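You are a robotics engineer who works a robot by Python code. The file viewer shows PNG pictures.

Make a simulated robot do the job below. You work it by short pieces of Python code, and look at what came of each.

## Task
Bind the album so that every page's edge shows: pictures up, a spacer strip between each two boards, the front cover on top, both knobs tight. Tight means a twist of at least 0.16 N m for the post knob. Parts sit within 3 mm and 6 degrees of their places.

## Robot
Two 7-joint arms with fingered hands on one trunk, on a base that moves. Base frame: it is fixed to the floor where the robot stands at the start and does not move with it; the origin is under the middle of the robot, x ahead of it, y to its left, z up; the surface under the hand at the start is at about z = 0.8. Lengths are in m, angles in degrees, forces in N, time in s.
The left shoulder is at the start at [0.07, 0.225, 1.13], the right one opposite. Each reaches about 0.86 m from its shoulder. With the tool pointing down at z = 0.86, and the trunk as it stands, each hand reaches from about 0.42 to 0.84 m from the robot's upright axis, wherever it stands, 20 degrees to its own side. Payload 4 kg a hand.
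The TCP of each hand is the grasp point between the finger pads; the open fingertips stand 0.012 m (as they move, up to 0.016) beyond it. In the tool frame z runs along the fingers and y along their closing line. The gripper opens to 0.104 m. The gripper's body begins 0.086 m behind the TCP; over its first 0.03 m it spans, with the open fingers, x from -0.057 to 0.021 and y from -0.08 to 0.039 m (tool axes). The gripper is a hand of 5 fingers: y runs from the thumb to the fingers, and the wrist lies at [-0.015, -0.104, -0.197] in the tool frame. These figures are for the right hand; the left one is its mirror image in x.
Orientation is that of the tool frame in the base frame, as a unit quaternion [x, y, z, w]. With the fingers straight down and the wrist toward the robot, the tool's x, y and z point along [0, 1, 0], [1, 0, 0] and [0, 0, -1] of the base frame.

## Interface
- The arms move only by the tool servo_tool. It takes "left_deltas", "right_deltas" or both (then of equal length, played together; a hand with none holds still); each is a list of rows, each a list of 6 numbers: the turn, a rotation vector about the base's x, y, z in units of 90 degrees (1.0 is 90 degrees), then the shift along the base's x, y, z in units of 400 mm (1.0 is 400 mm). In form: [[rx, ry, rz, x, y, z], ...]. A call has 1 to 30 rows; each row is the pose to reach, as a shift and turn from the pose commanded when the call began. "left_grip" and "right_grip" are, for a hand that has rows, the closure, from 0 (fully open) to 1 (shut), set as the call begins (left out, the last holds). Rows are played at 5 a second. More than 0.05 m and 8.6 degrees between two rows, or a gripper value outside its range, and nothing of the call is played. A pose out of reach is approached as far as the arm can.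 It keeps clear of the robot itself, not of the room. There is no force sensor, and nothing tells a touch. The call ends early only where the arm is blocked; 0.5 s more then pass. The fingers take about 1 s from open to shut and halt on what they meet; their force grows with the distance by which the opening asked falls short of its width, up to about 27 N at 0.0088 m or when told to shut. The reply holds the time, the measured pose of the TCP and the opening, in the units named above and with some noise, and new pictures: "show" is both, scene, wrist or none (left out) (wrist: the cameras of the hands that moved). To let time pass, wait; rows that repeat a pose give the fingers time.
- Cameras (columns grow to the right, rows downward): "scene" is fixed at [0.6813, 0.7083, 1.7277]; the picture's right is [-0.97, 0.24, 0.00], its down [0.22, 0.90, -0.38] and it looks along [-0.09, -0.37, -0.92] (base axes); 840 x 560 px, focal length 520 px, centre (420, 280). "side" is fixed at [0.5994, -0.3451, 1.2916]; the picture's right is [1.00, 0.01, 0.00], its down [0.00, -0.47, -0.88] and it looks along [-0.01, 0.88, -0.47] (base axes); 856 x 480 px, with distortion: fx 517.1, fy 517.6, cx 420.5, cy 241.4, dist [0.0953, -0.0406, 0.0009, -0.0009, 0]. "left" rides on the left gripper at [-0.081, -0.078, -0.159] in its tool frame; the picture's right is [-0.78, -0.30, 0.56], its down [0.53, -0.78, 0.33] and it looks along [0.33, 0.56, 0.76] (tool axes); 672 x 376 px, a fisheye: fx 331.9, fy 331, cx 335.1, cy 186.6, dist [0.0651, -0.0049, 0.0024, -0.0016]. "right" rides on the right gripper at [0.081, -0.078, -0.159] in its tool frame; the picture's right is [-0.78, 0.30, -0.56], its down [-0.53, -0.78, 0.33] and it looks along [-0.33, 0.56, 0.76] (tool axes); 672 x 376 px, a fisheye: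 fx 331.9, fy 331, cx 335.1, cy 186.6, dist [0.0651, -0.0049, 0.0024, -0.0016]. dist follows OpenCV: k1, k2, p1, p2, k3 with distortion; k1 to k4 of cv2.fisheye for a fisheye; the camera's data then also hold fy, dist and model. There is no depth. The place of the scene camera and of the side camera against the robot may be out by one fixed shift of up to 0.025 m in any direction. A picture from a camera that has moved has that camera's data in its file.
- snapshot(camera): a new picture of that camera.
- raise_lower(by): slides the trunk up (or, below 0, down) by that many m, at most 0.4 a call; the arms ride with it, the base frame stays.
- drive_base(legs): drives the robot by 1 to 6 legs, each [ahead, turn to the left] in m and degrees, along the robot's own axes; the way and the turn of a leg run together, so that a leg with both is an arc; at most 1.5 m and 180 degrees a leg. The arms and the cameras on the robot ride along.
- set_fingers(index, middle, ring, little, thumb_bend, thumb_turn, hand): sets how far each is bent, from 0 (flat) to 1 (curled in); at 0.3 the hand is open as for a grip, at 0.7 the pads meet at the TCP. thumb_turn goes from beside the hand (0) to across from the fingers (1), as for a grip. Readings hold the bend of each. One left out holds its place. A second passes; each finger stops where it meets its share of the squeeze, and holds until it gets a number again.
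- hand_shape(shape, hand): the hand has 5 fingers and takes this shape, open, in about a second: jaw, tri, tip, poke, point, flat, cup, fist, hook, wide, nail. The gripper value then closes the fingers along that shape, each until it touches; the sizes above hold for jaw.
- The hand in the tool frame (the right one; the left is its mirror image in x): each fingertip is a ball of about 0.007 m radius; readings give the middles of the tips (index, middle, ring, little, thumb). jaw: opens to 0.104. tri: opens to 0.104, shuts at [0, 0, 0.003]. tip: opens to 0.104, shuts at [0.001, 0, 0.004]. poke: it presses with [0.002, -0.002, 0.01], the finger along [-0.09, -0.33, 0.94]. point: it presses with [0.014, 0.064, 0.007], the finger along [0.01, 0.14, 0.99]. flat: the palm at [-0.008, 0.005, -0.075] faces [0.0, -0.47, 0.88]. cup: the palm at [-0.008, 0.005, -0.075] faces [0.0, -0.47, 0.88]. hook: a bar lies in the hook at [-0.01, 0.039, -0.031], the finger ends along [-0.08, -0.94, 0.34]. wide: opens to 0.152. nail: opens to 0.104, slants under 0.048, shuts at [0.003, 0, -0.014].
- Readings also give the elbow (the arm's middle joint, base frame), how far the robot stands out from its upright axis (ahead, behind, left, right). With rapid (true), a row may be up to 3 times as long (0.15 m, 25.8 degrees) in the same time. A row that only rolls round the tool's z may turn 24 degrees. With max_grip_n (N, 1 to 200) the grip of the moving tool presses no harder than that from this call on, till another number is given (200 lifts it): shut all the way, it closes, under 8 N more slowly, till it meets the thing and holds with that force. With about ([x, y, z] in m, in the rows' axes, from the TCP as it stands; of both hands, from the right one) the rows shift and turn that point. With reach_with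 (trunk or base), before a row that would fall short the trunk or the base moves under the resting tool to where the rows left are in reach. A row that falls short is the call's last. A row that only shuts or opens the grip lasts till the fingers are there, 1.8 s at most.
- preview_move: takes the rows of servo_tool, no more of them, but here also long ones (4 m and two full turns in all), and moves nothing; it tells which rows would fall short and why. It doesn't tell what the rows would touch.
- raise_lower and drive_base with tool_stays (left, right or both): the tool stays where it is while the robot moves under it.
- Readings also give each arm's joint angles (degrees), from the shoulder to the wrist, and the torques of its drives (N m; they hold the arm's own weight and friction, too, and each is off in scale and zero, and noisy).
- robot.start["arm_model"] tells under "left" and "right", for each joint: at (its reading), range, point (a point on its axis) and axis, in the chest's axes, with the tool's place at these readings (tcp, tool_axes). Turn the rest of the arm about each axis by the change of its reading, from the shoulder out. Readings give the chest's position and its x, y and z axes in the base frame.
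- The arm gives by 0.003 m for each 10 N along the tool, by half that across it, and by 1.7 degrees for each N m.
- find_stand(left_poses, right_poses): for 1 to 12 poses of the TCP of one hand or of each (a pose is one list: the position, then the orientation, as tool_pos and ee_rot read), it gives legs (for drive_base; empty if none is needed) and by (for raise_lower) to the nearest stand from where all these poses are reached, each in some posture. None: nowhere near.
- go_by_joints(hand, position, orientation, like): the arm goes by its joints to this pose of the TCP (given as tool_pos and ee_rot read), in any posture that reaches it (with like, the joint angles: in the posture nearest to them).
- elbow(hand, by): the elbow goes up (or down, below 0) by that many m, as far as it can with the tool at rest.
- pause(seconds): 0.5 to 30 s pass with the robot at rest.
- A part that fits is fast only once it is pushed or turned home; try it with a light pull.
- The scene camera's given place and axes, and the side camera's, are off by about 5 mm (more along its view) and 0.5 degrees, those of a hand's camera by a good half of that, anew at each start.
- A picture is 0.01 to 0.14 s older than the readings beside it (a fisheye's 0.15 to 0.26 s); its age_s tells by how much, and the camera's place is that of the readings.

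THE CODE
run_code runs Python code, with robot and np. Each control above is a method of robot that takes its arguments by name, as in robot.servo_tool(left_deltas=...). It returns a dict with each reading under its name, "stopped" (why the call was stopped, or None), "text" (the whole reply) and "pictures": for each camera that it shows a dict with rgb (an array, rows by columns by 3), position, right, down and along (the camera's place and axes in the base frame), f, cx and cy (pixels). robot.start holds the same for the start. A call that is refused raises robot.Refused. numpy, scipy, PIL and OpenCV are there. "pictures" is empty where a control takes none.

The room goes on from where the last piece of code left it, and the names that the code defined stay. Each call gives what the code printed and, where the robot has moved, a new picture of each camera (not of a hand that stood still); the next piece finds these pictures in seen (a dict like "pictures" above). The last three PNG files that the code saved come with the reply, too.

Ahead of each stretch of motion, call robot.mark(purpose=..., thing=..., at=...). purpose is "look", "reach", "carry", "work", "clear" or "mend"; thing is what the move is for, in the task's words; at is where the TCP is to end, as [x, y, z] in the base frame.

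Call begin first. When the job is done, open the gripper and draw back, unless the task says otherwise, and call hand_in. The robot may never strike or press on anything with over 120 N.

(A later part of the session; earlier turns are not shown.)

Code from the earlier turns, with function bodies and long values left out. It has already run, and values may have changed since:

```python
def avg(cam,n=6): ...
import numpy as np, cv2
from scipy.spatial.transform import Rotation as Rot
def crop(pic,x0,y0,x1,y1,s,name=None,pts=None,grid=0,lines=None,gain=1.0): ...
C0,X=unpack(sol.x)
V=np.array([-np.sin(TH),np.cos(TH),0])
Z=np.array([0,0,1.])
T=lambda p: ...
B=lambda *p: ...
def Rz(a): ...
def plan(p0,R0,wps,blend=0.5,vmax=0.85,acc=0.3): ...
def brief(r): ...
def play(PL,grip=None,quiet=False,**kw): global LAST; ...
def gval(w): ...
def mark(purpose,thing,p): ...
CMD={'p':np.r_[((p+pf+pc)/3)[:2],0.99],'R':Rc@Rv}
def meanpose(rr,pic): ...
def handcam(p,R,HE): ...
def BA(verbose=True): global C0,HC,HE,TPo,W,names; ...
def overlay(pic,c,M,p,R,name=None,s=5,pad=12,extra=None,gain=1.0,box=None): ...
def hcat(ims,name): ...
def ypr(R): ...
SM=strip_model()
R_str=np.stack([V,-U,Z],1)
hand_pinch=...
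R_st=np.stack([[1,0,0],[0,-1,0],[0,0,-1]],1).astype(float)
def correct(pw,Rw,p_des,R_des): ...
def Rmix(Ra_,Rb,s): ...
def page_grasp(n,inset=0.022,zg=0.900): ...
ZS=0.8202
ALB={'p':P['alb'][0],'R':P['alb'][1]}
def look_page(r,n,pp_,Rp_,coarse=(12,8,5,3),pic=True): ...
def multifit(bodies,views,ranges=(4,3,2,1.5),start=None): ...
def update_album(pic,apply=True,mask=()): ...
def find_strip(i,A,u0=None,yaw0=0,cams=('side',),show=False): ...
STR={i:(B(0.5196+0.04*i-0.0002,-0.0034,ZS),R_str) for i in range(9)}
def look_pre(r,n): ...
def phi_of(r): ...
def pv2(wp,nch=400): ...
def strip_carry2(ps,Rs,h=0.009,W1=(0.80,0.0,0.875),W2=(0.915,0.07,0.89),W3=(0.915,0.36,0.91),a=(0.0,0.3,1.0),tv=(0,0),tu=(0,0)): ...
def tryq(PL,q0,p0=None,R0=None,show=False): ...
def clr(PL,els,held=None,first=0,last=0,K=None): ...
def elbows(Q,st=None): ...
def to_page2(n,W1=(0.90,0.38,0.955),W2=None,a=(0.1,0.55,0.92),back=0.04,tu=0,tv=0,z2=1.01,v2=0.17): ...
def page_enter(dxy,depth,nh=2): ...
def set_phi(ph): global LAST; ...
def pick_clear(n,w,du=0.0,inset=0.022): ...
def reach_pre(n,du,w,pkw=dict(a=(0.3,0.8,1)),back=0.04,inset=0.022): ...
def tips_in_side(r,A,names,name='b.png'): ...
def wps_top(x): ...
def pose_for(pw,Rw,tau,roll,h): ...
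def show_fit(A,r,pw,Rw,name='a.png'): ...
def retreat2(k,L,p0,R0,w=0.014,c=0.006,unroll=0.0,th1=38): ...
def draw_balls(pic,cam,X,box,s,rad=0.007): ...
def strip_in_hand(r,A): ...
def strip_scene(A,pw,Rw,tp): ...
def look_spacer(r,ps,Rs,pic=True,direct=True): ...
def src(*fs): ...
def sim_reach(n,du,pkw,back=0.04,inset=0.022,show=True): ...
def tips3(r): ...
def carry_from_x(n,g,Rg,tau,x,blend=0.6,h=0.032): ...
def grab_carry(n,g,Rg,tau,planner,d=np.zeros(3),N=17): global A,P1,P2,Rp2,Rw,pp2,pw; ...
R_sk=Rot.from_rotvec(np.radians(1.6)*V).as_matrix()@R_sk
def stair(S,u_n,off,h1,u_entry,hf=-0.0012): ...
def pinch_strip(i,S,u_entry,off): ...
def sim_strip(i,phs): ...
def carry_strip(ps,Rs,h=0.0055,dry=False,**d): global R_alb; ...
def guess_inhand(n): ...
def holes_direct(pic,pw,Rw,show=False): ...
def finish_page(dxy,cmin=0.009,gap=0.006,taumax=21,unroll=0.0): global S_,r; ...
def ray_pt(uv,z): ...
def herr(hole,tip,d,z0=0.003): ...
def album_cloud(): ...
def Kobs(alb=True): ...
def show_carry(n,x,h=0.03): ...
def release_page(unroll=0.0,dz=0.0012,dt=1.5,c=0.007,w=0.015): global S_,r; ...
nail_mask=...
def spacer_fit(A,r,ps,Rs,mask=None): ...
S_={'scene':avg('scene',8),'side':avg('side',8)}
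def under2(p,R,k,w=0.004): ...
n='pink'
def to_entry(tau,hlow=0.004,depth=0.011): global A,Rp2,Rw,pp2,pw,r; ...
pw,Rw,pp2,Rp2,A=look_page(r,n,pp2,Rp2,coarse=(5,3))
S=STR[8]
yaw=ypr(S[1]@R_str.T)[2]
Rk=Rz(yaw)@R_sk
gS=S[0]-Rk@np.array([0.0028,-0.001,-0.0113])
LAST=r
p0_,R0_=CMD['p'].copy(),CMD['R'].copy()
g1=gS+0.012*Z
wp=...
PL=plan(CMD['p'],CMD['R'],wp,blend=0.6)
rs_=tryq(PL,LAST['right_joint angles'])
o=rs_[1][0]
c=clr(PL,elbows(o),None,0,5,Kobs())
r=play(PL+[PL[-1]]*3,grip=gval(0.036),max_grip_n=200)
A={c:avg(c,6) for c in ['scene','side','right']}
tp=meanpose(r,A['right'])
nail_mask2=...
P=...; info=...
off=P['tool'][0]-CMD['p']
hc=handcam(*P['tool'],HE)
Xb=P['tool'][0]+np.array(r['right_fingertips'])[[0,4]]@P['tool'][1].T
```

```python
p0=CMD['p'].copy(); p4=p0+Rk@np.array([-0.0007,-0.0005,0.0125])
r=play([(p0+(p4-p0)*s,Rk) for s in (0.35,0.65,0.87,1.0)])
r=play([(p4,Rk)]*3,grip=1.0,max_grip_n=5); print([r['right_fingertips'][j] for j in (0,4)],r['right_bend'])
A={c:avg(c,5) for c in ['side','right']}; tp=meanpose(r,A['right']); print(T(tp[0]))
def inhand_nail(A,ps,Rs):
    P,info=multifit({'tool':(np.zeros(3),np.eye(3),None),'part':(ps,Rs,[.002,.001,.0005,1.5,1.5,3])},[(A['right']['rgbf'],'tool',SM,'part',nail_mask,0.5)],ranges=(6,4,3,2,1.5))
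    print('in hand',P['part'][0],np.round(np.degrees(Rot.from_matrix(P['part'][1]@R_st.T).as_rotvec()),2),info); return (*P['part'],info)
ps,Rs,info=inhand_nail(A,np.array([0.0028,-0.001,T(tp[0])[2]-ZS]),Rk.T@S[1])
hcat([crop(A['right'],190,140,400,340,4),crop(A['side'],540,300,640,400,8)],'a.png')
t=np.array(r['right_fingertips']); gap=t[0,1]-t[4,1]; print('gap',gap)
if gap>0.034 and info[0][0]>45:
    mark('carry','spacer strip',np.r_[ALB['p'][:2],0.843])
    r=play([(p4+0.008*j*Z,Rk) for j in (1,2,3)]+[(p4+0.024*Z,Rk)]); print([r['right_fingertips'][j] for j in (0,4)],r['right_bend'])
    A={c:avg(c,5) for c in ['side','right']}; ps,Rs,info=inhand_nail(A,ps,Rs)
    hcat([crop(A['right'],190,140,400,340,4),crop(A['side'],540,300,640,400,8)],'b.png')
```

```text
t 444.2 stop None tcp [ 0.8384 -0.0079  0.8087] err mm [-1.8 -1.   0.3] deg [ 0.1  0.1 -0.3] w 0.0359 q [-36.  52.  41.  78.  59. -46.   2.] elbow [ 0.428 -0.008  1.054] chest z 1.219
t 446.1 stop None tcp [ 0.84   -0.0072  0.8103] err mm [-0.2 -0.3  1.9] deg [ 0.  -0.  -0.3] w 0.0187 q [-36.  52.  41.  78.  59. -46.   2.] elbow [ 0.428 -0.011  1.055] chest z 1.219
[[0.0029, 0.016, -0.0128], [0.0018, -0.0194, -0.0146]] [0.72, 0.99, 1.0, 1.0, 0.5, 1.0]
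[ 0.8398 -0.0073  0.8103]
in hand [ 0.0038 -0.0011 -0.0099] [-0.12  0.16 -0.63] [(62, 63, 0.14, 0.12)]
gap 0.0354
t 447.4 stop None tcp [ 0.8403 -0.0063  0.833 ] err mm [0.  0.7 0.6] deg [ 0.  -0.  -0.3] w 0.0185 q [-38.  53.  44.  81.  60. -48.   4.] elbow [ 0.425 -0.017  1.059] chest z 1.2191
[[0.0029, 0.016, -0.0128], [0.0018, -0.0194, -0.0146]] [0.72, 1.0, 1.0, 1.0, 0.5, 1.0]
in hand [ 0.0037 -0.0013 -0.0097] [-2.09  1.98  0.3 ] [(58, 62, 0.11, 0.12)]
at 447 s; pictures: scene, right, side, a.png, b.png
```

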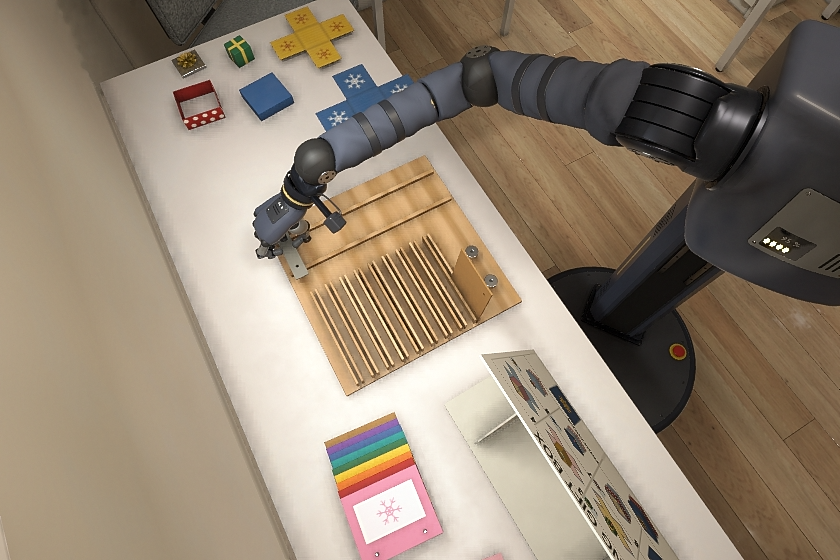

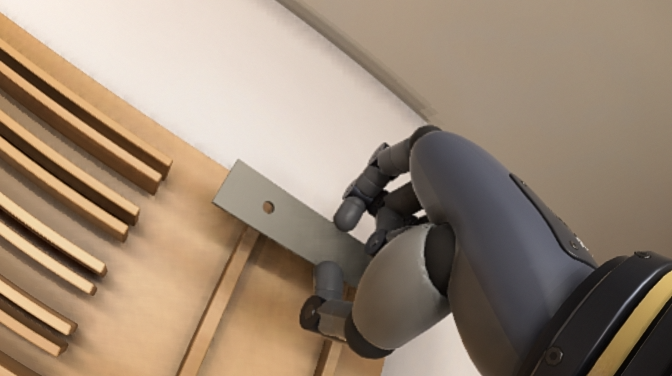

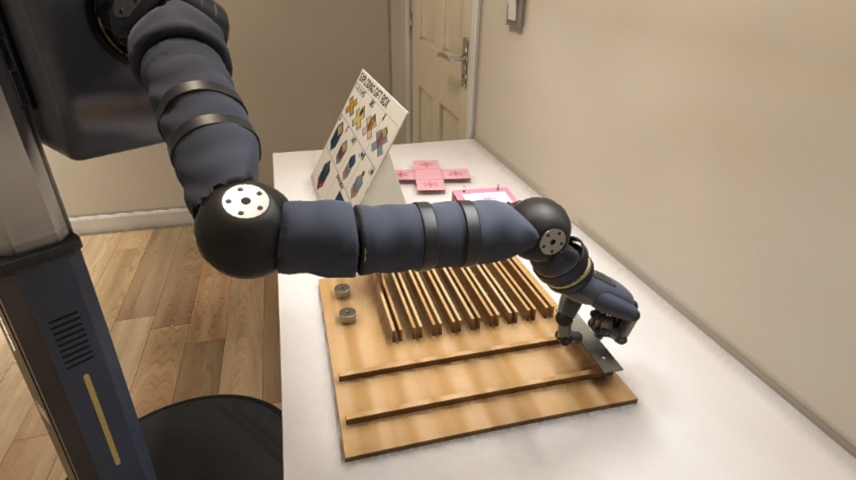

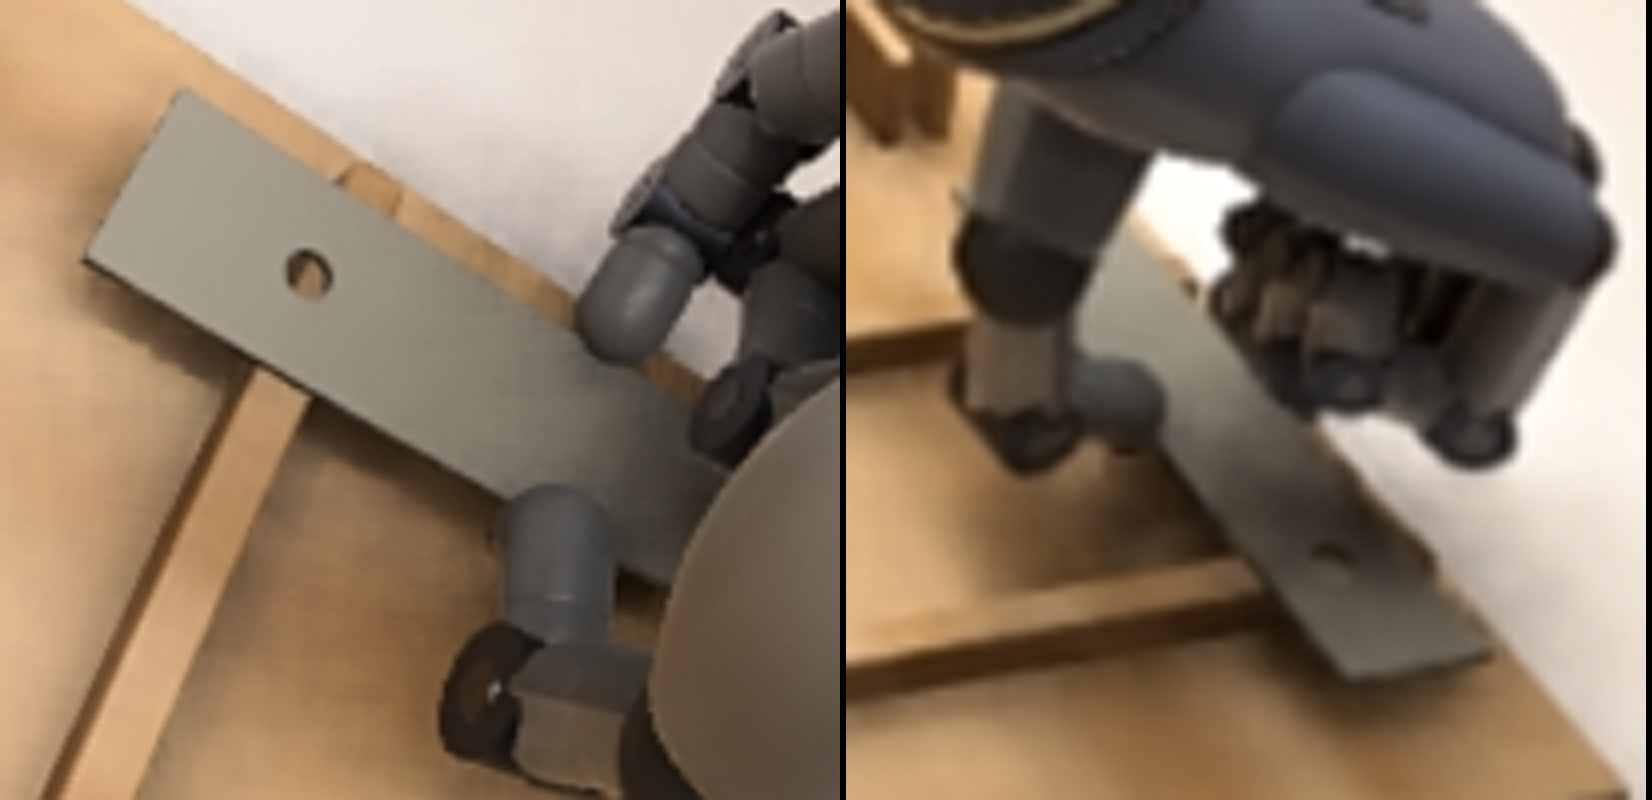

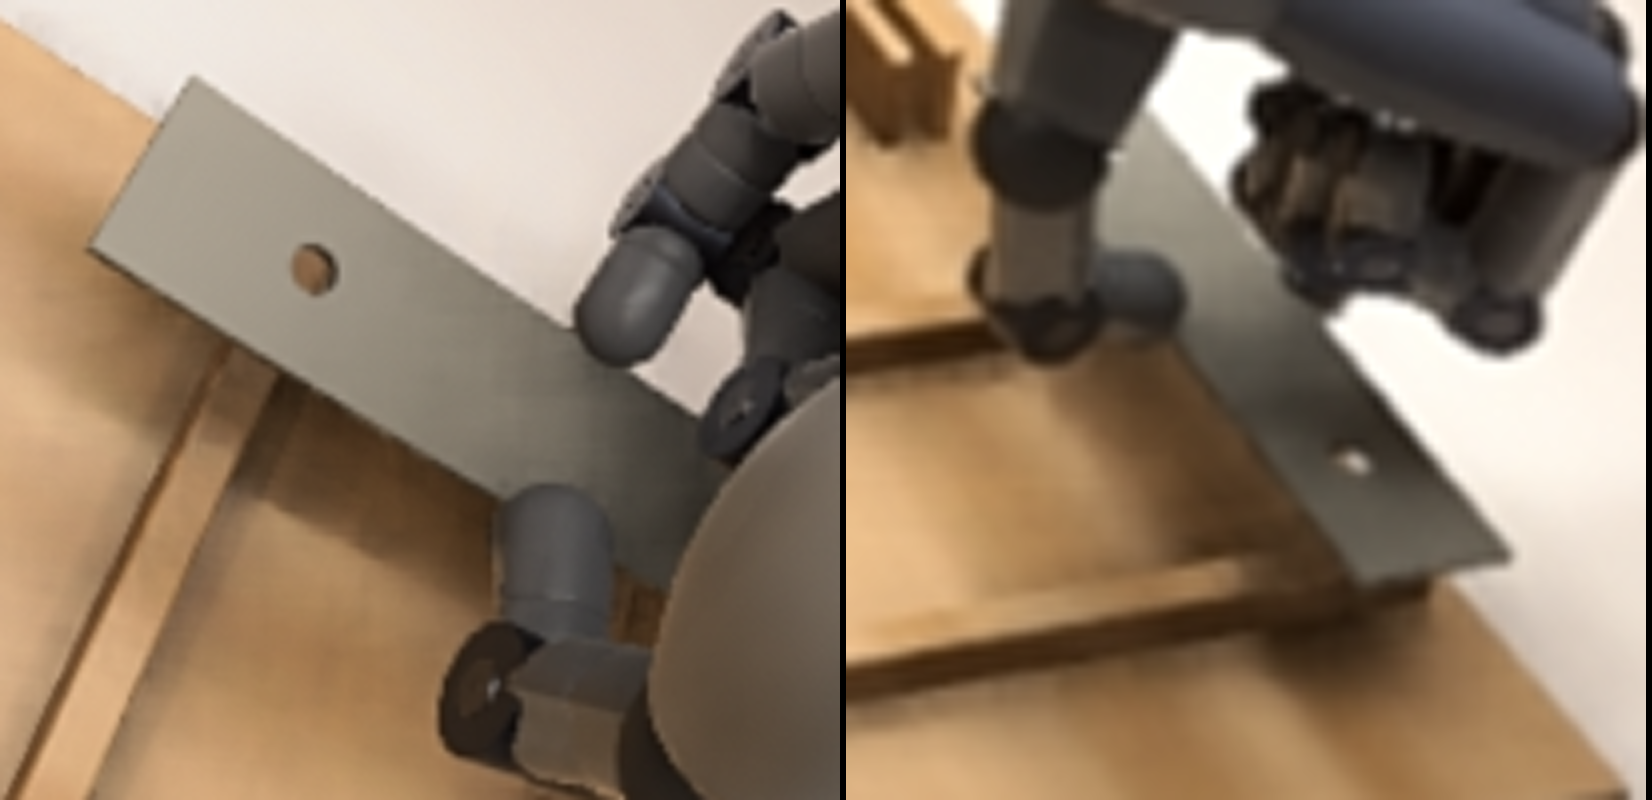

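```python
HMASK=nail_mask; R_alb=ALB['R']@np.diag([-1.,-1,1]); k=9; ALBOBS=True
wp=strip_carry2(ps,Rs,h=0.008,tu=(0,0),tv=(0,0),a=(0.08,0.45,1.0),W1=(0.865,0.0,0.865),W2=(0.905,0.06,0.885),W3=(0.91,0.36,0.895))[1:]
wp[-1]=(wp[-1][0]-0.0008*V,)+tuple(wp[-1][1:])
held=ps+SM[::4,:3]@Rs.T
PL=plan(CMD['p'],CMD['R'],wp,blend=0.45); rs_=tryq(PL,LAST['right_joint angles']); o=rs_[1][0]; c=clr(PL,elbows(o),held,2,4,Kobs())
print(len(PL),np.round(o[-1]),'maxq2',round(o[:,1].max()),{k_:v for k_,v in c.items() if v[0]<0.05},[np.round(T(w[0]),3).tolist() for w in wp])
assert all(x[0][:,1].max()<80 for x in rs_) and min(v[0] for v in c.values())>0.014
mark('carry','spacer strip',wp[-1][0]); r=play(PL+[PL[-1]]*4); print([r['right_fingertips'][j] for j in (0,4)]); ALBOBS=False
A={c:avg(c,5) for c in ['right']}; ps,Rs,info=inhand_nail(A,ps,Rs)
pw,Rw,A=look_spacer(r,ps,Rs)
```

```text
21 [ 49.  32. -31.  54.  68. -69. -52.] maxq2 69 {'hand-strips': (0.034, 2), 'hand-posts': (0.04, 16), 'hand-album': (0.027, 16), 'held-album': (0.049, 16)} [[0.865, 0.0, 0.865], [0.905, 0.06, 0.885], [0.91, 0.36, 0.895], [0.891, 0.535, 0.871], [0.891, 0.54, 0.846]]
t 452.5 stop None tcp [0.891  0.5399 0.8465] err mm [-0.4  0.1  0.5] deg [0.2 0.  0.1] w 0.0185 q [ 49.  31. -29.  54.  67. -69. -52.] elbow [0.634 0.268 1.044] chest z 1.2189
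[[0.0029, 0.016, -0.0128], [0.0018, -0.0194, -0.0146]]
in hand [ 0.0037 -0.0016 -0.0096] [-1.21  2.76 -0.88] [(57, 64, 0.14, 0.25)]
[(57, 64, 0.15, 0.24), (27, 29, 0.11, 0.05), (65, 68, 0.09, 0.1)] tool-cmd [-1.5  0.7  0.4] reading-cmd [-0.7 -0.1  0.4] [0.18 0.01 0.01]
 strip [-1.11  0.72  1.01] holes [[-2.37, -0.94, 8.65], [-2.38, 0.46, 7.79]] in hand [ 0.0039 -0.0021 -0.0105] [-0.74  2.54 -0.73]
  scene only 0.44 [[-2.37, -0.9, 8.65], [-2.38, -0.29, 7.81]] [(30, 32, 0.09, 0.07)]
  scene only 0.15 [[-1.32, -0.89, 8.64], [-1.32, -0.69, 7.8]] [(51, 52, 0.07, 0.07)]
at 452 s; pictures: scene, right, side, a.png
```

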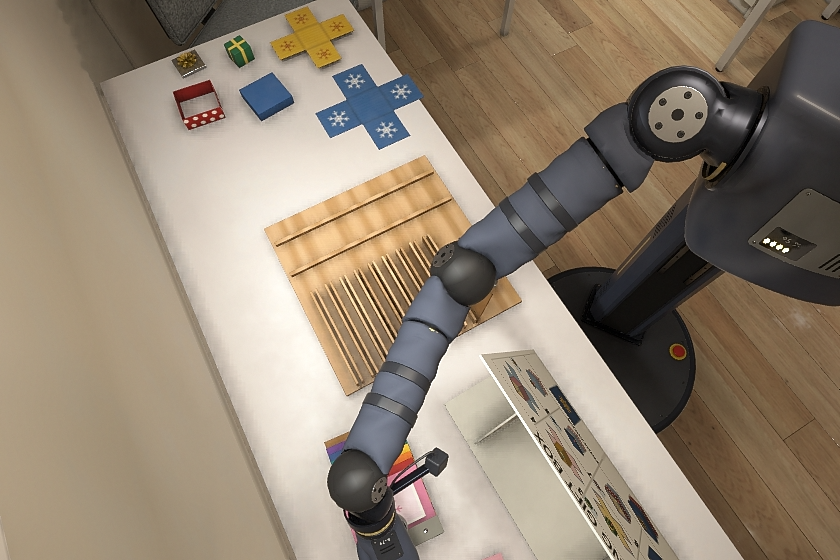

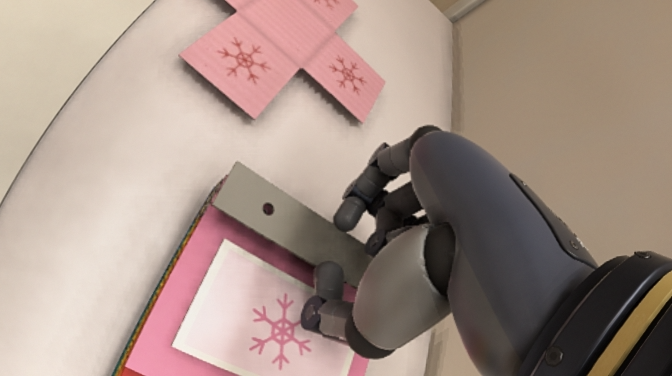

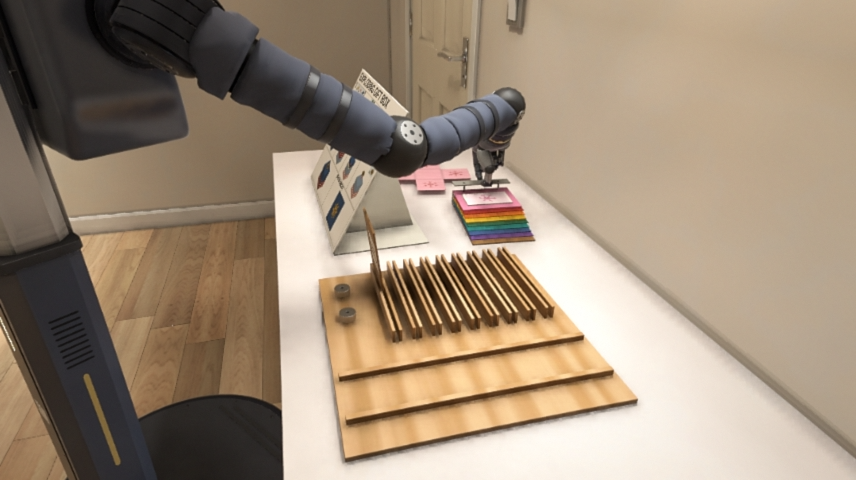

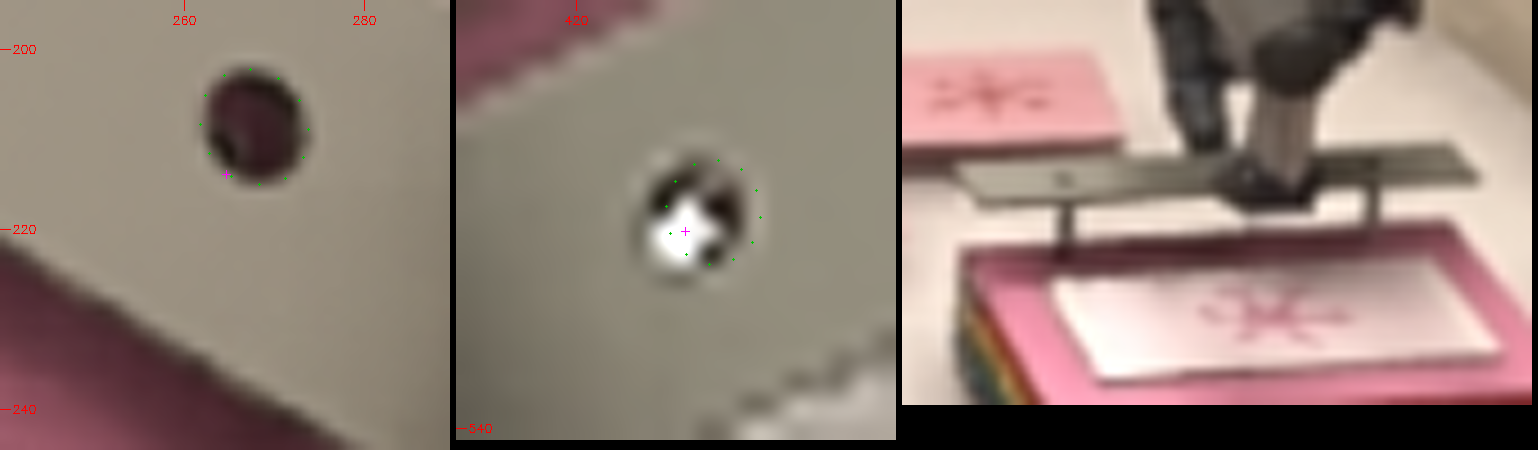

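```python
p1,R1=correct(pw,Rw,pw+ALB['R']@np.array([0.0010,0.0005,-0.0042]),Rz(-0.55)@Rw)
r=play([(p1,R1)]*4)
pw,Rw,A=look_spacer(r,ps,Rs)
```

```text
t 453.3 stop None tcp [0.8902 0.541  0.8432] err mm [-2.3  0.9  1.4] deg [ 0.1 -0.1  0.1] w 0.0185 q [ 49.  31. -29.  53.  67. -68. -52.] elbow [0.634 0.268 1.044] chest z 1.2189
[(61, 64, 0.16, 0.19), (29, 29, 0.06, -0.13), (68, 69, 0.13, 0.13)] tool-cmd [-1.3  1.   0.6] reading-cmd [-1.7  0.3  0.5] [ 0.1  -0.02  0.17]
 strip [-1.21  0.72  0.9 ] holes [[-1.19, 0.07, 4.69], [-1.2, 1.32, 3.84]] in hand [ 0.0039 -0.0019 -0.0106] [-0.73  2.56 -1.01]
  scene only 1.14 [[-1.19, 0.06, 4.69], [-1.21, 1.64, 3.84]] [(31, 31, 0.05, -0.12)]
  scene only 1.08 [[-0.78, 0.07, 4.68], [-0.8, 1.57, 3.83]] [(50, 53, 0.08, -0.11)]
at 453 s; pictures: scene, right, side, a.png
```

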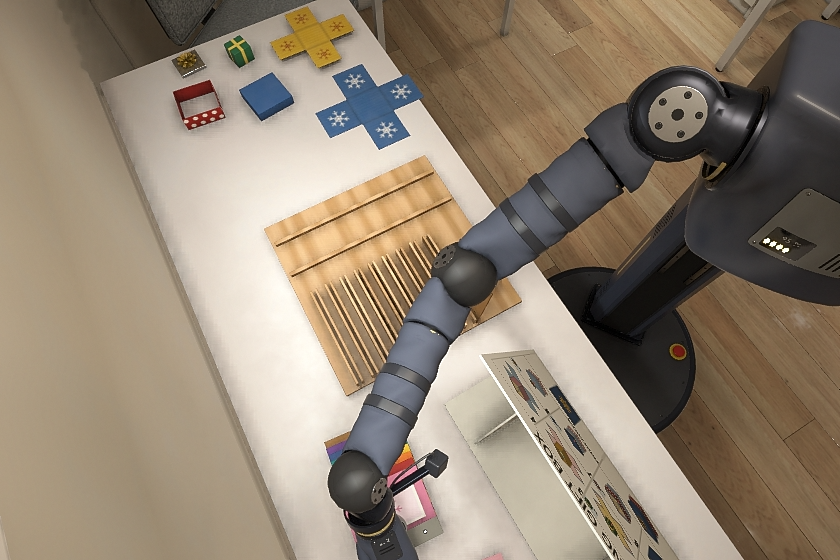

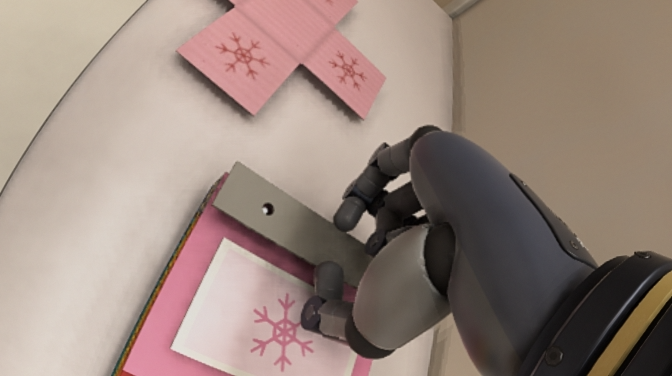

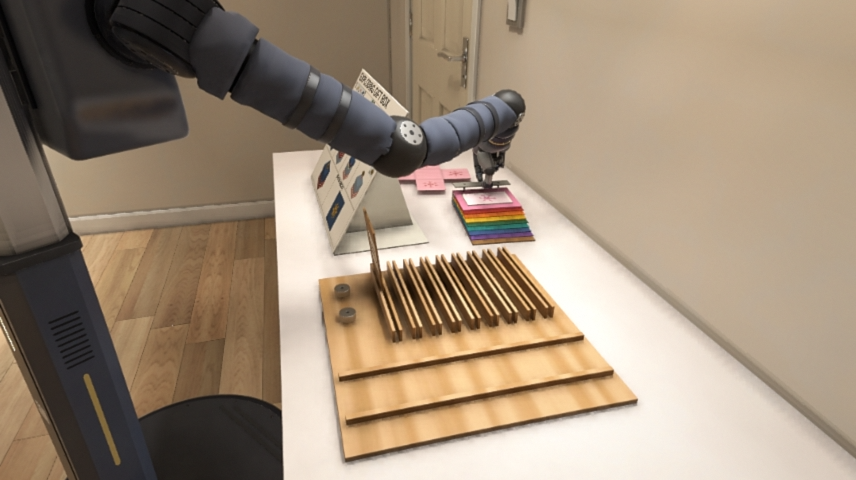

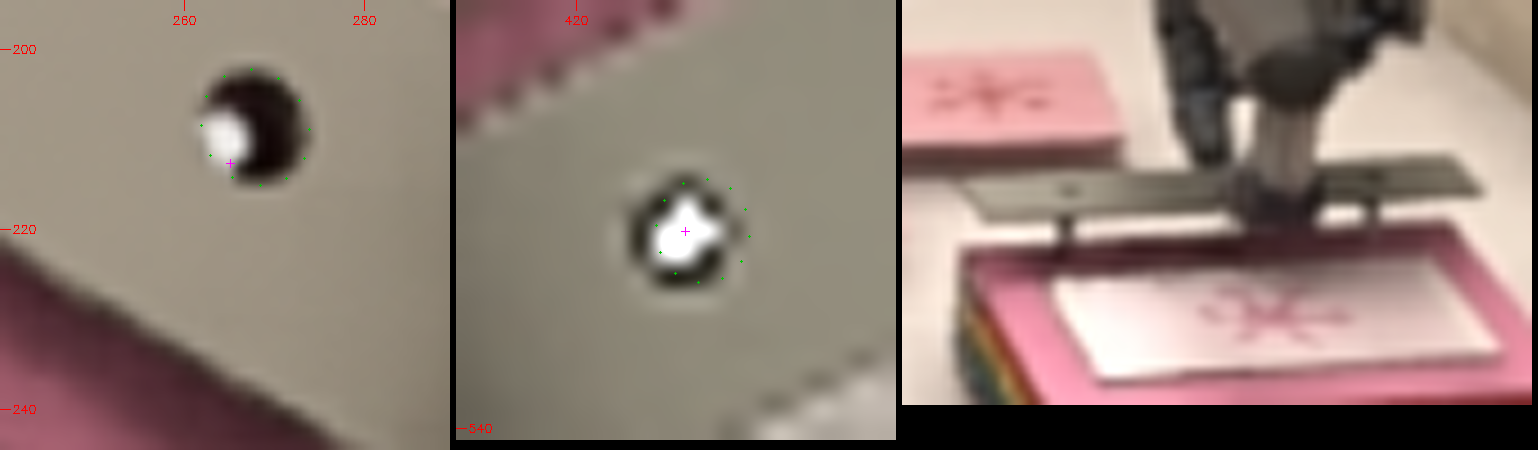

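```python
h0=pw+Rw@np.array([0.04,0,0]); Rn=Rz(-0.9)@Rw
p1,R1=correct(pw,Rw,h0-Rn@np.array([0.04,0,0])+ALB['R']@np.array([-0.0005,0,0]),Rn)
r=play([(p1,R1)]*3)
pw,Rw,A=look_spacer(r,ps,Rs)
```

```text
t 454.0 stop None tcp [0.8909 0.5395 0.8419] err mm [-1.   0.1  0.1] deg [ 0.1 -0.1  0.1] w 0.0185 q [ 48.  31. -29.  54.  67. -68. -51.] elbow [0.631 0.264 1.042] chest z 1.2189
[(57, 64, 0.12, 0.2), (29, 29, 0.08, -0.01), (67, 68, 0.13, 0.09)] tool-cmd [-1.1  0.8  0.6] reading-cmd [-0.6  0.2  0.6] [ 0.13 -0.06  0.02]
 strip [-0.87  0.6  -0.35] holes [[-1.47, 0.15, 4.2], [-1.48, -0.34, 3.5]] in hand [ 0.0038 -0.0018 -0.0102] [-1.04  2.5  -0.81]
  scene only -0.55 [[-1.47, 0.16, 4.2], [-1.48, -0.61, 3.51]] [(32, 32, 0.1, -0.02)]
  scene only -0.47 [[-0.57, 0.18, 4.2], [-0.58, -0.49, 3.5]] [(49, 52, 0.13, -0.04)]
at 454 s; pictures: scene, side, a.png
```

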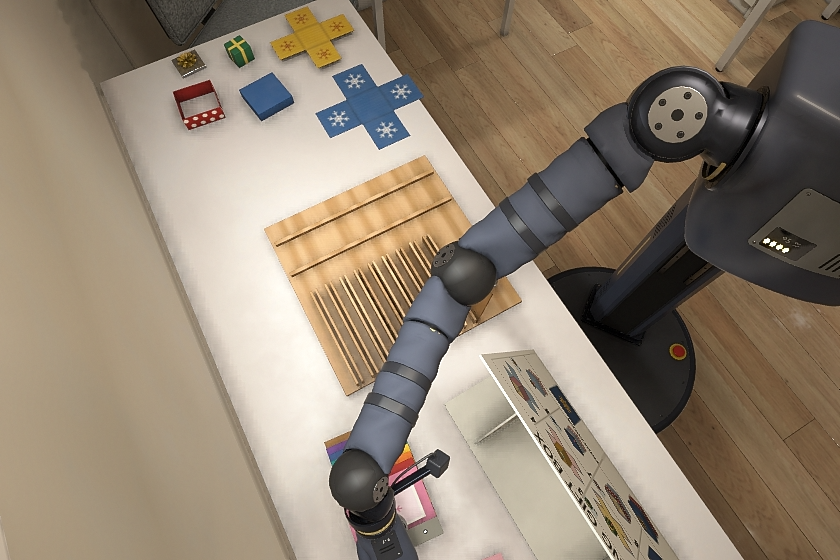

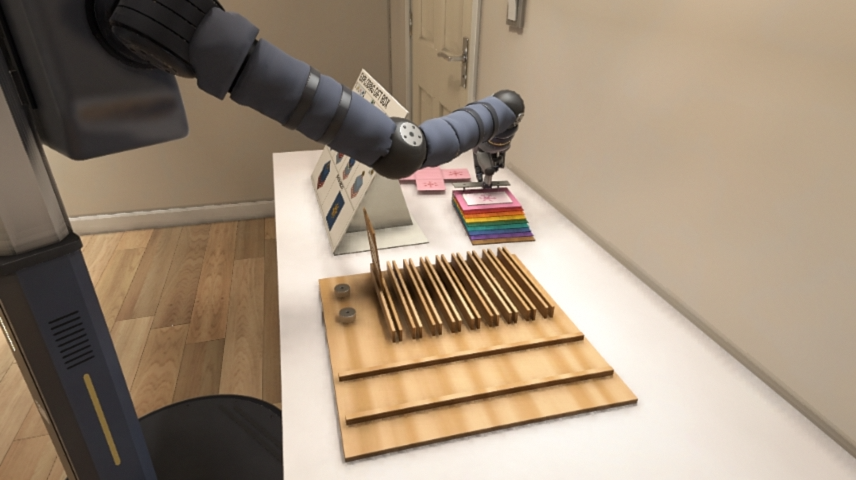

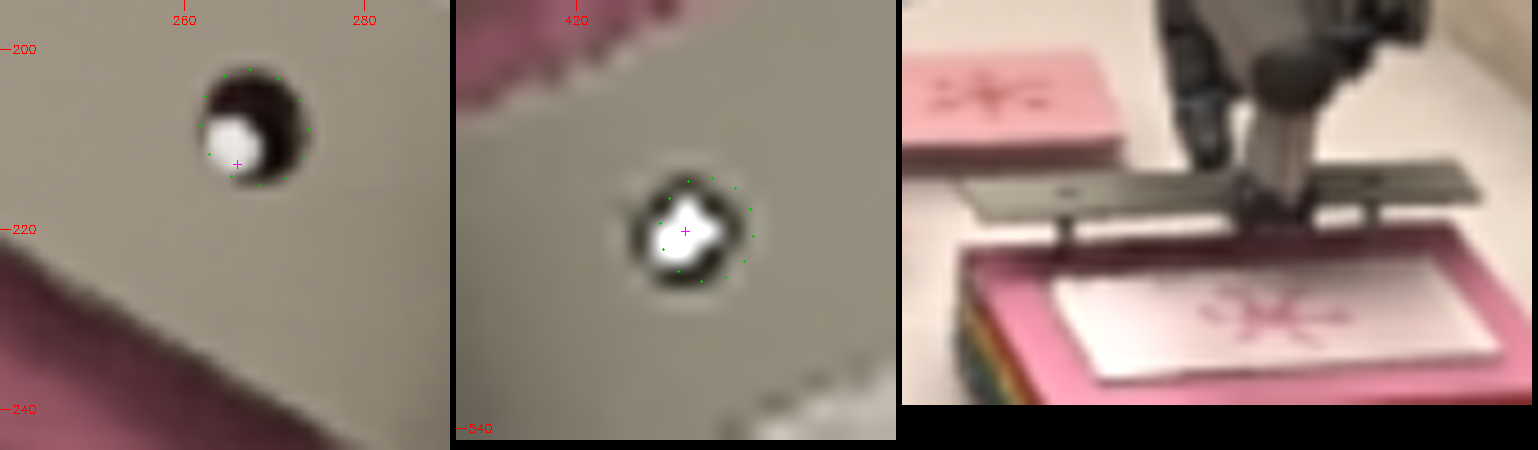

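```python
r=page_enter((0.2,0.1),0.0102); print([r['right_fingertips'][j] for j in (0,4)])
pw,Rw,A=look_spacer(r,ps,Rs)
```

```text
t 455.9 stop None tcp [0.8917 0.539  0.8315] err mm [-0.4 -0.5 -0.1] deg [ 0.1 -0.1  0.1] w 0.0187 q [ 48.  31. -29.  52.  67. -67. -52.] elbow [0.63  0.267 1.037] chest z 1.219
[[0.0035, 0.015, -0.0142], [0.0018, -0.0194, -0.0146]]
[(55, 61, 0.1, -0.05), (23, 29, 0.15, 0.23), (67, 68, 0.12, -0.27)] tool-cmd [-0.7  0.9  0.8] reading-cmd [-0.8 -0.7  0.8] [ 0.19 -0.05 -0.03]
 strip [-1.56 -0.09 -0.06] holes [[-1.02, -0.24, -4.73], [-1.03, -0.32, -4.38]] in hand [ 0.0039 -0.0024 -0.0117] [-0.38  1.72 -1.15]
  scene only -0.4 [[-1.02, -0.17, -4.73], [-1.03, -0.73, -4.37]] [(31, 31, 0.09, 0.26)]
  scene only -0.58 [[-0.54, -0.21, -4.73], [-0.55, -1.01, -4.36]] [(47, 52, 0.14, 0.24)]
at 456 s; pictures: scene, right, side, a.png
```

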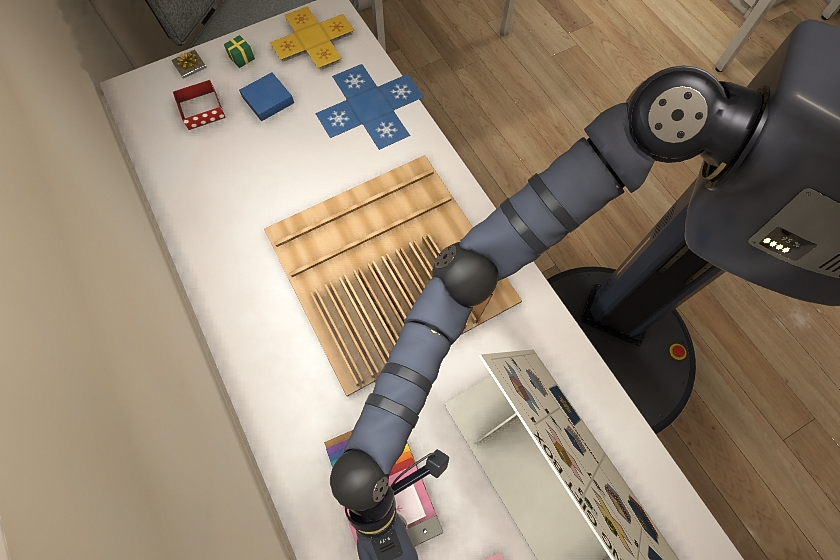

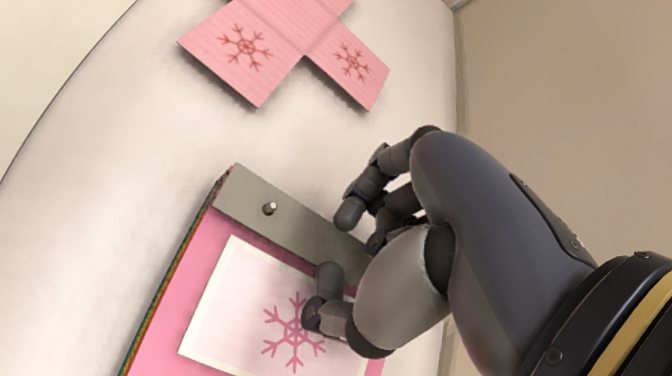

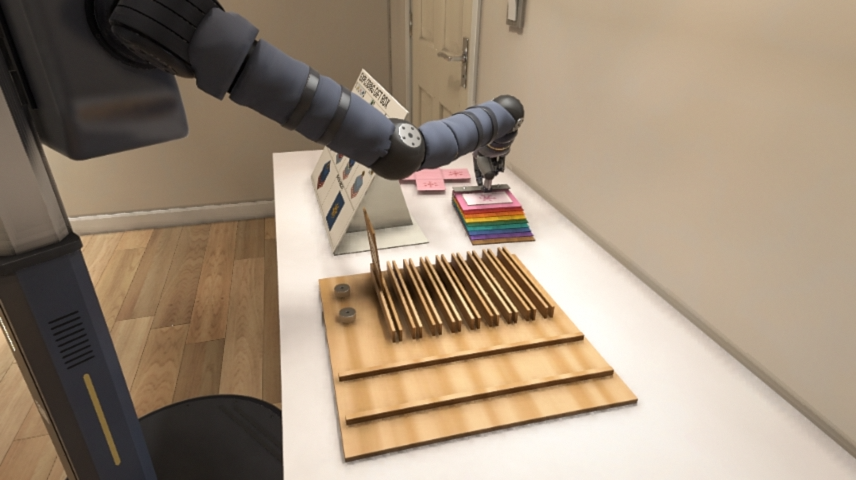

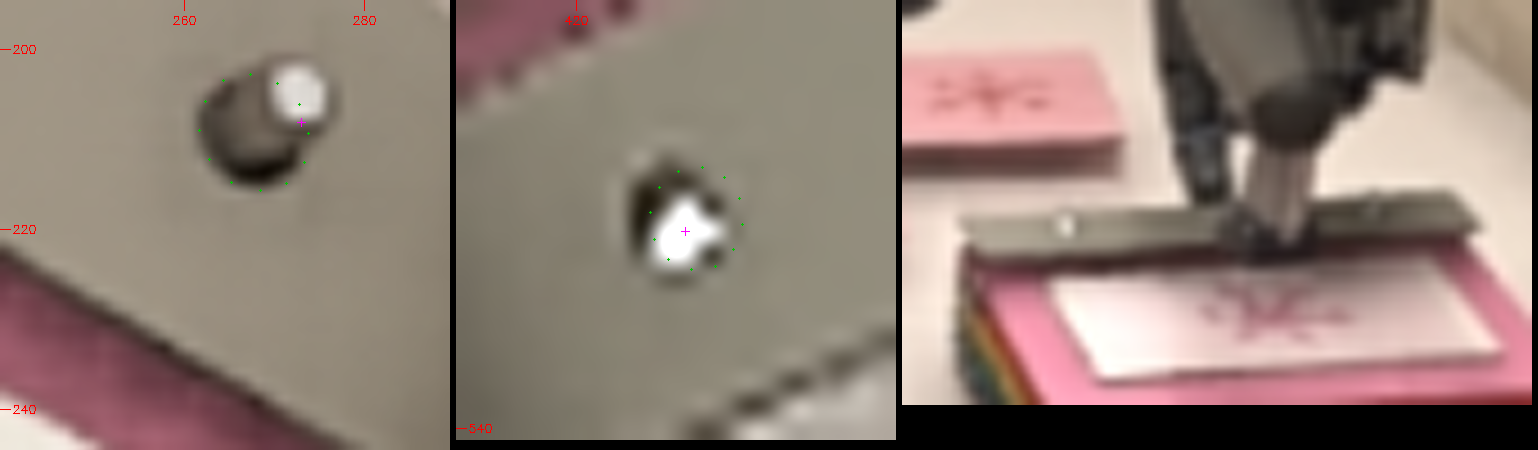

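```python
p1=np.r_[CMD['p'][:2],0.885]; mark('clear','spacer strip',p1)
r=play([(CMD['p']+0.0003*V,CMD['R'])]*3+plan(CMD['p'],CMD['R'],[(p1,CMD['R'],0.5)]),grip=gval(0.036))
hcat([crop(avg('side',4),450,160,540,230,7),crop(avg('right',3),180,130,400,330,3),crop(avg('scene',4),330,480,450,560,6)],'d.png')
print(np.round(r['right_joint angles']),phi_of(r))
n='cover'; INSET=0.010; HMASK=hand_pinch
print(pick_clear(n,0.016,0,INSET))
for pkw in (dict(a=(0.3,0.8,1)),dict(a=(0.3,0.8,1),W1=(0.85,0.36,0.94),W2=(0.70,0.17,0.96)),dict(a=(0.3,0.8,1),W1=(0.86,0.34,0.93),W2=(0.70,0.14,0.94))):
    g,Rg,qg=sim_reach(n,0,pkw,inset=INSET)
print(T(g),T(elbows(qg[None])[0]) if 0 else elbows(qg[None]))
```

```text
t 458.6 stop None tcp [0.8897 0.5402 0.8856] err mm [-2.4  0.7  0.6] deg [ 0.1 -0.1  0.1] w 0.0356 q [ 50.  33. -28.  59.  66. -73. -46.] elbow [0.64  0.26  1.052] chest z 1.2189
[ 50.  33. -28.  59.  66. -73. -46.] 43.0
{'fingers-cover': np.float64(6.3), 'thumb-cover': np.float64(5.2)}
{'a': (0.3, 0.8, 1)} 21 [[-36, 2, 60, 96, 128, -80, -18], [-35, 1, 60, 96, 128, -80, -17], [-32, 0, 64, 96, 124, -84, -15]] maxq2 53 minq6 -87 {'hand-posts': (0.038, 1)}
{'a': (0.3, 0.8, 1), 'W1': (0.85, 0.36, 0.94), 'W2': (0.7, 0.17, 0.96)} 20 [[-39, 4, 56, 96, 133, -77, -21], [-39, 4, 57, 96, 133, -77, -20], [-36, 2, 60, 96, 128, -80, -18]] maxq2 54 minq6 -84 {'hand-rack': (0.038, 16)}
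{'a': (0.3, 0.8, 1), 'W1': (0.86, 0.34, 0.93), 'W2': (0.7, 0.14, 0.94)} 20 [[-40, 5, 55, 96, 134, -76, -22], [-40, 4, 55, 96, 134, -76, -21], [-36, 2, 60, 96, 129, -80, -18]] maxq2 54 minq6 -84 {'hand-posts': (0.039, 1)}
[0.5864 0.1973 0.9001] [array([0.214 , 0.1129, 0.9625])]
at 459 s; pictures: scene, right, side
```

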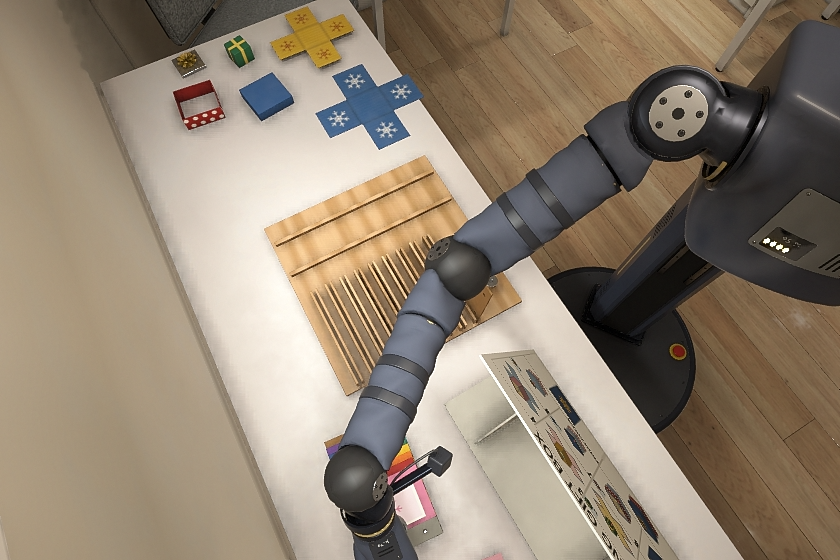

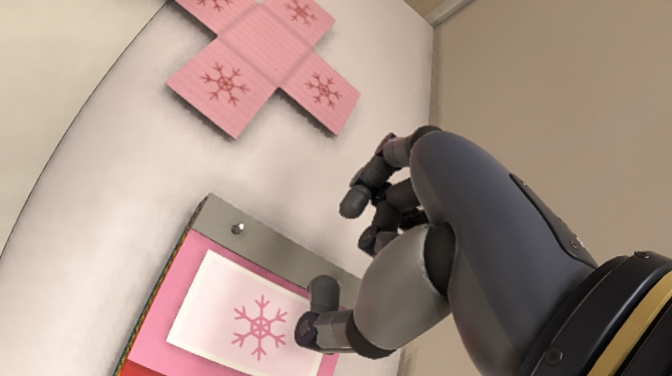

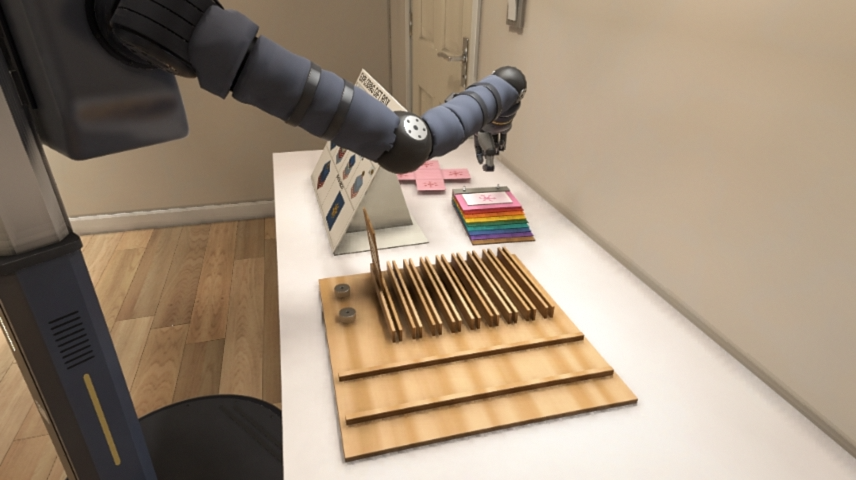

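```python
am=robot.start['arm_model']['right']; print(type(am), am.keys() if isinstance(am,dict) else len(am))
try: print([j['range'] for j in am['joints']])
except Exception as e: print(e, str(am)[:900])
src(pv2)
pkw=dict(a=(0.3,0.8,1),W1=(0.86,0.35,0.94),W2=(0.71,0.15,0.97))
g,Rg,qg=sim_reach(n,0,pkw,inset=INSET)
g0=page_grasp(n)[0]; d=g-g0; wp=to_page2(n,**pkw); wp=wp[:-3]+[(w_[0]+d,)+tuple(w_[1:]) for w_ in wp[-3:]]
print(pv2([w[:2] for w in wp]))
```

```text
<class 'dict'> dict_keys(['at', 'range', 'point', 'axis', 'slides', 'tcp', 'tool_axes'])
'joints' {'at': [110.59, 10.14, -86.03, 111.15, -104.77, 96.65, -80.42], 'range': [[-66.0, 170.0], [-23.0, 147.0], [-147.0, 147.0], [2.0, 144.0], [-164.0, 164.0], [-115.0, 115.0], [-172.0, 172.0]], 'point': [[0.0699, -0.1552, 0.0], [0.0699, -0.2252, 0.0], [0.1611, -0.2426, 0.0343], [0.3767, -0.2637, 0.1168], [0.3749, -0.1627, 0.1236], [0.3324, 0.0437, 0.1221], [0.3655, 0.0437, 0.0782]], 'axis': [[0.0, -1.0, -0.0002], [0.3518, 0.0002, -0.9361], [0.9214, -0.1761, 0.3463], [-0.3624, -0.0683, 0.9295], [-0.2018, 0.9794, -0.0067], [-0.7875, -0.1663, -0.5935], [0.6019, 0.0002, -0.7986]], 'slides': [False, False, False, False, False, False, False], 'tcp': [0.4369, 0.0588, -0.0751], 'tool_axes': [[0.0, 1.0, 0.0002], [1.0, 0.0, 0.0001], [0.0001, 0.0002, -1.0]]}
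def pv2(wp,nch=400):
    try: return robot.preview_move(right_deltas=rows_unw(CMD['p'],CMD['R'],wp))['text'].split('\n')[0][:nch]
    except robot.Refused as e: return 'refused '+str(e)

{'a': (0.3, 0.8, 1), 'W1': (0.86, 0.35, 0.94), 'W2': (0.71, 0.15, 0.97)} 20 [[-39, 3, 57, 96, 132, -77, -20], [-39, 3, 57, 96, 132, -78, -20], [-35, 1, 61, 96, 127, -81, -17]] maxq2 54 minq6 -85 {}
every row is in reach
at 459 s; pictures: scene, side
```

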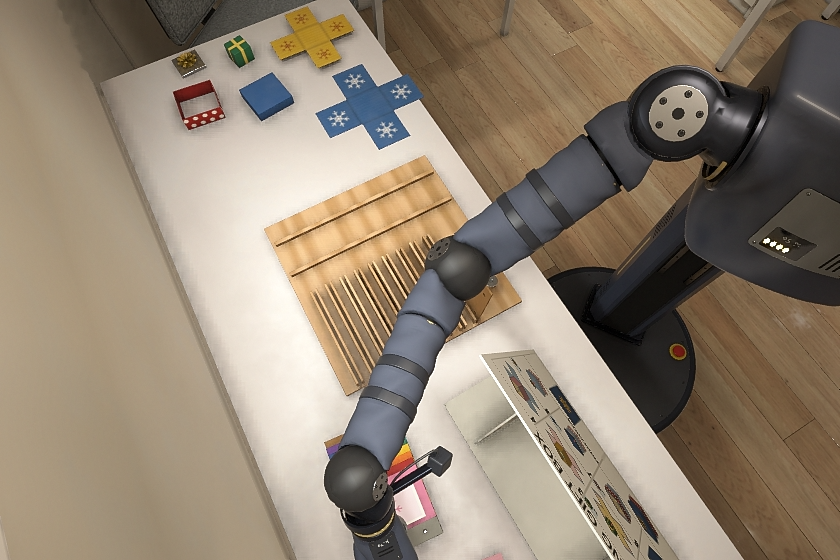

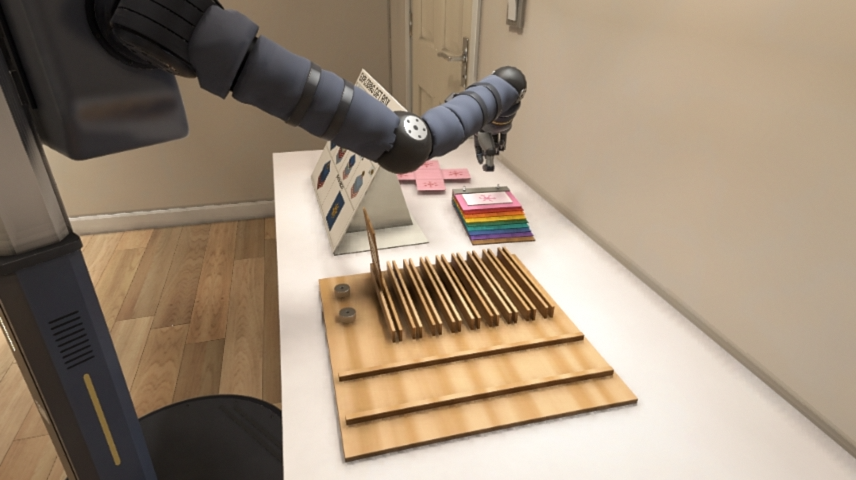

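```python
mark('reach','front cover',g)
r=robot.hand_shape(shape='tri',hand='right'); LAST=r; brief(r)
r,g,Rg=reach_pre('cover',0,0.016,pkw=pkw,inset=INSET)
A=look_pre(r,'cover'); tips_in_side(r,A,['cover'])
S_={'scene':avg('scene',8),'side':avg('side',8)}; update_album(S_['scene']); ALB['p']+=0.00015*V
hcat([crop(S_['scene'],310,400,460,560,5),crop(S_['side'],440,170,550,250,8)],'c.png')
```

```text
t 459.5 stop None tcp [0.8896 0.5401 0.8851] err mm [-2.5  0.6  0.1] deg [ 0.1 -0.1  0.1] w 0.0949 q [ 50.  33. -28.  59.  66. -73. -46.] elbow [0.638 0.257 1.051] chest z 1.2189
reach 20 [[-39, 7, 60, 89, 135, -82, -21], [-39, 7, 60, 89, 135, -82, -21], [-36, 6, 64, 89, 131, -85, -18]] {}
t 464.6 stop None tcp [0.5849 0.1561 0.9002] err mm [-1.5 -1.2  0.1] deg [0.  0.2 0.1] w 0.0157 q [-40.   7.  59.  90. 136. -81. -21.] elbow [0.222 0.104 0.965] chest z 1.2189
[[0.0075, 0.0149, 0.0039], [-0.0089, 0.0144, 0.0043], [-0.025, -0.0067, -0.055], [-0.0362, -0.0081, -0.0622], [0.0006, -0.0158, 0.0032]]
tips [[0.5986, 0.1597, 0.909], [0.6002, 0.1602, 0.8927], [0.569, 0.159, 0.8982]]
cover face at z=.9 [0.5854 0.1873 0.9   ]
blobs [0.888  0.5393 0.8476] -5.96 gap 0.08 | with edge [0.8879 0.539  0.8028] -5.95 [(46, 46, 0.08, 0.26)]
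at 465 s; pictures: scene, right, side, a.png, b.png, c.png
```

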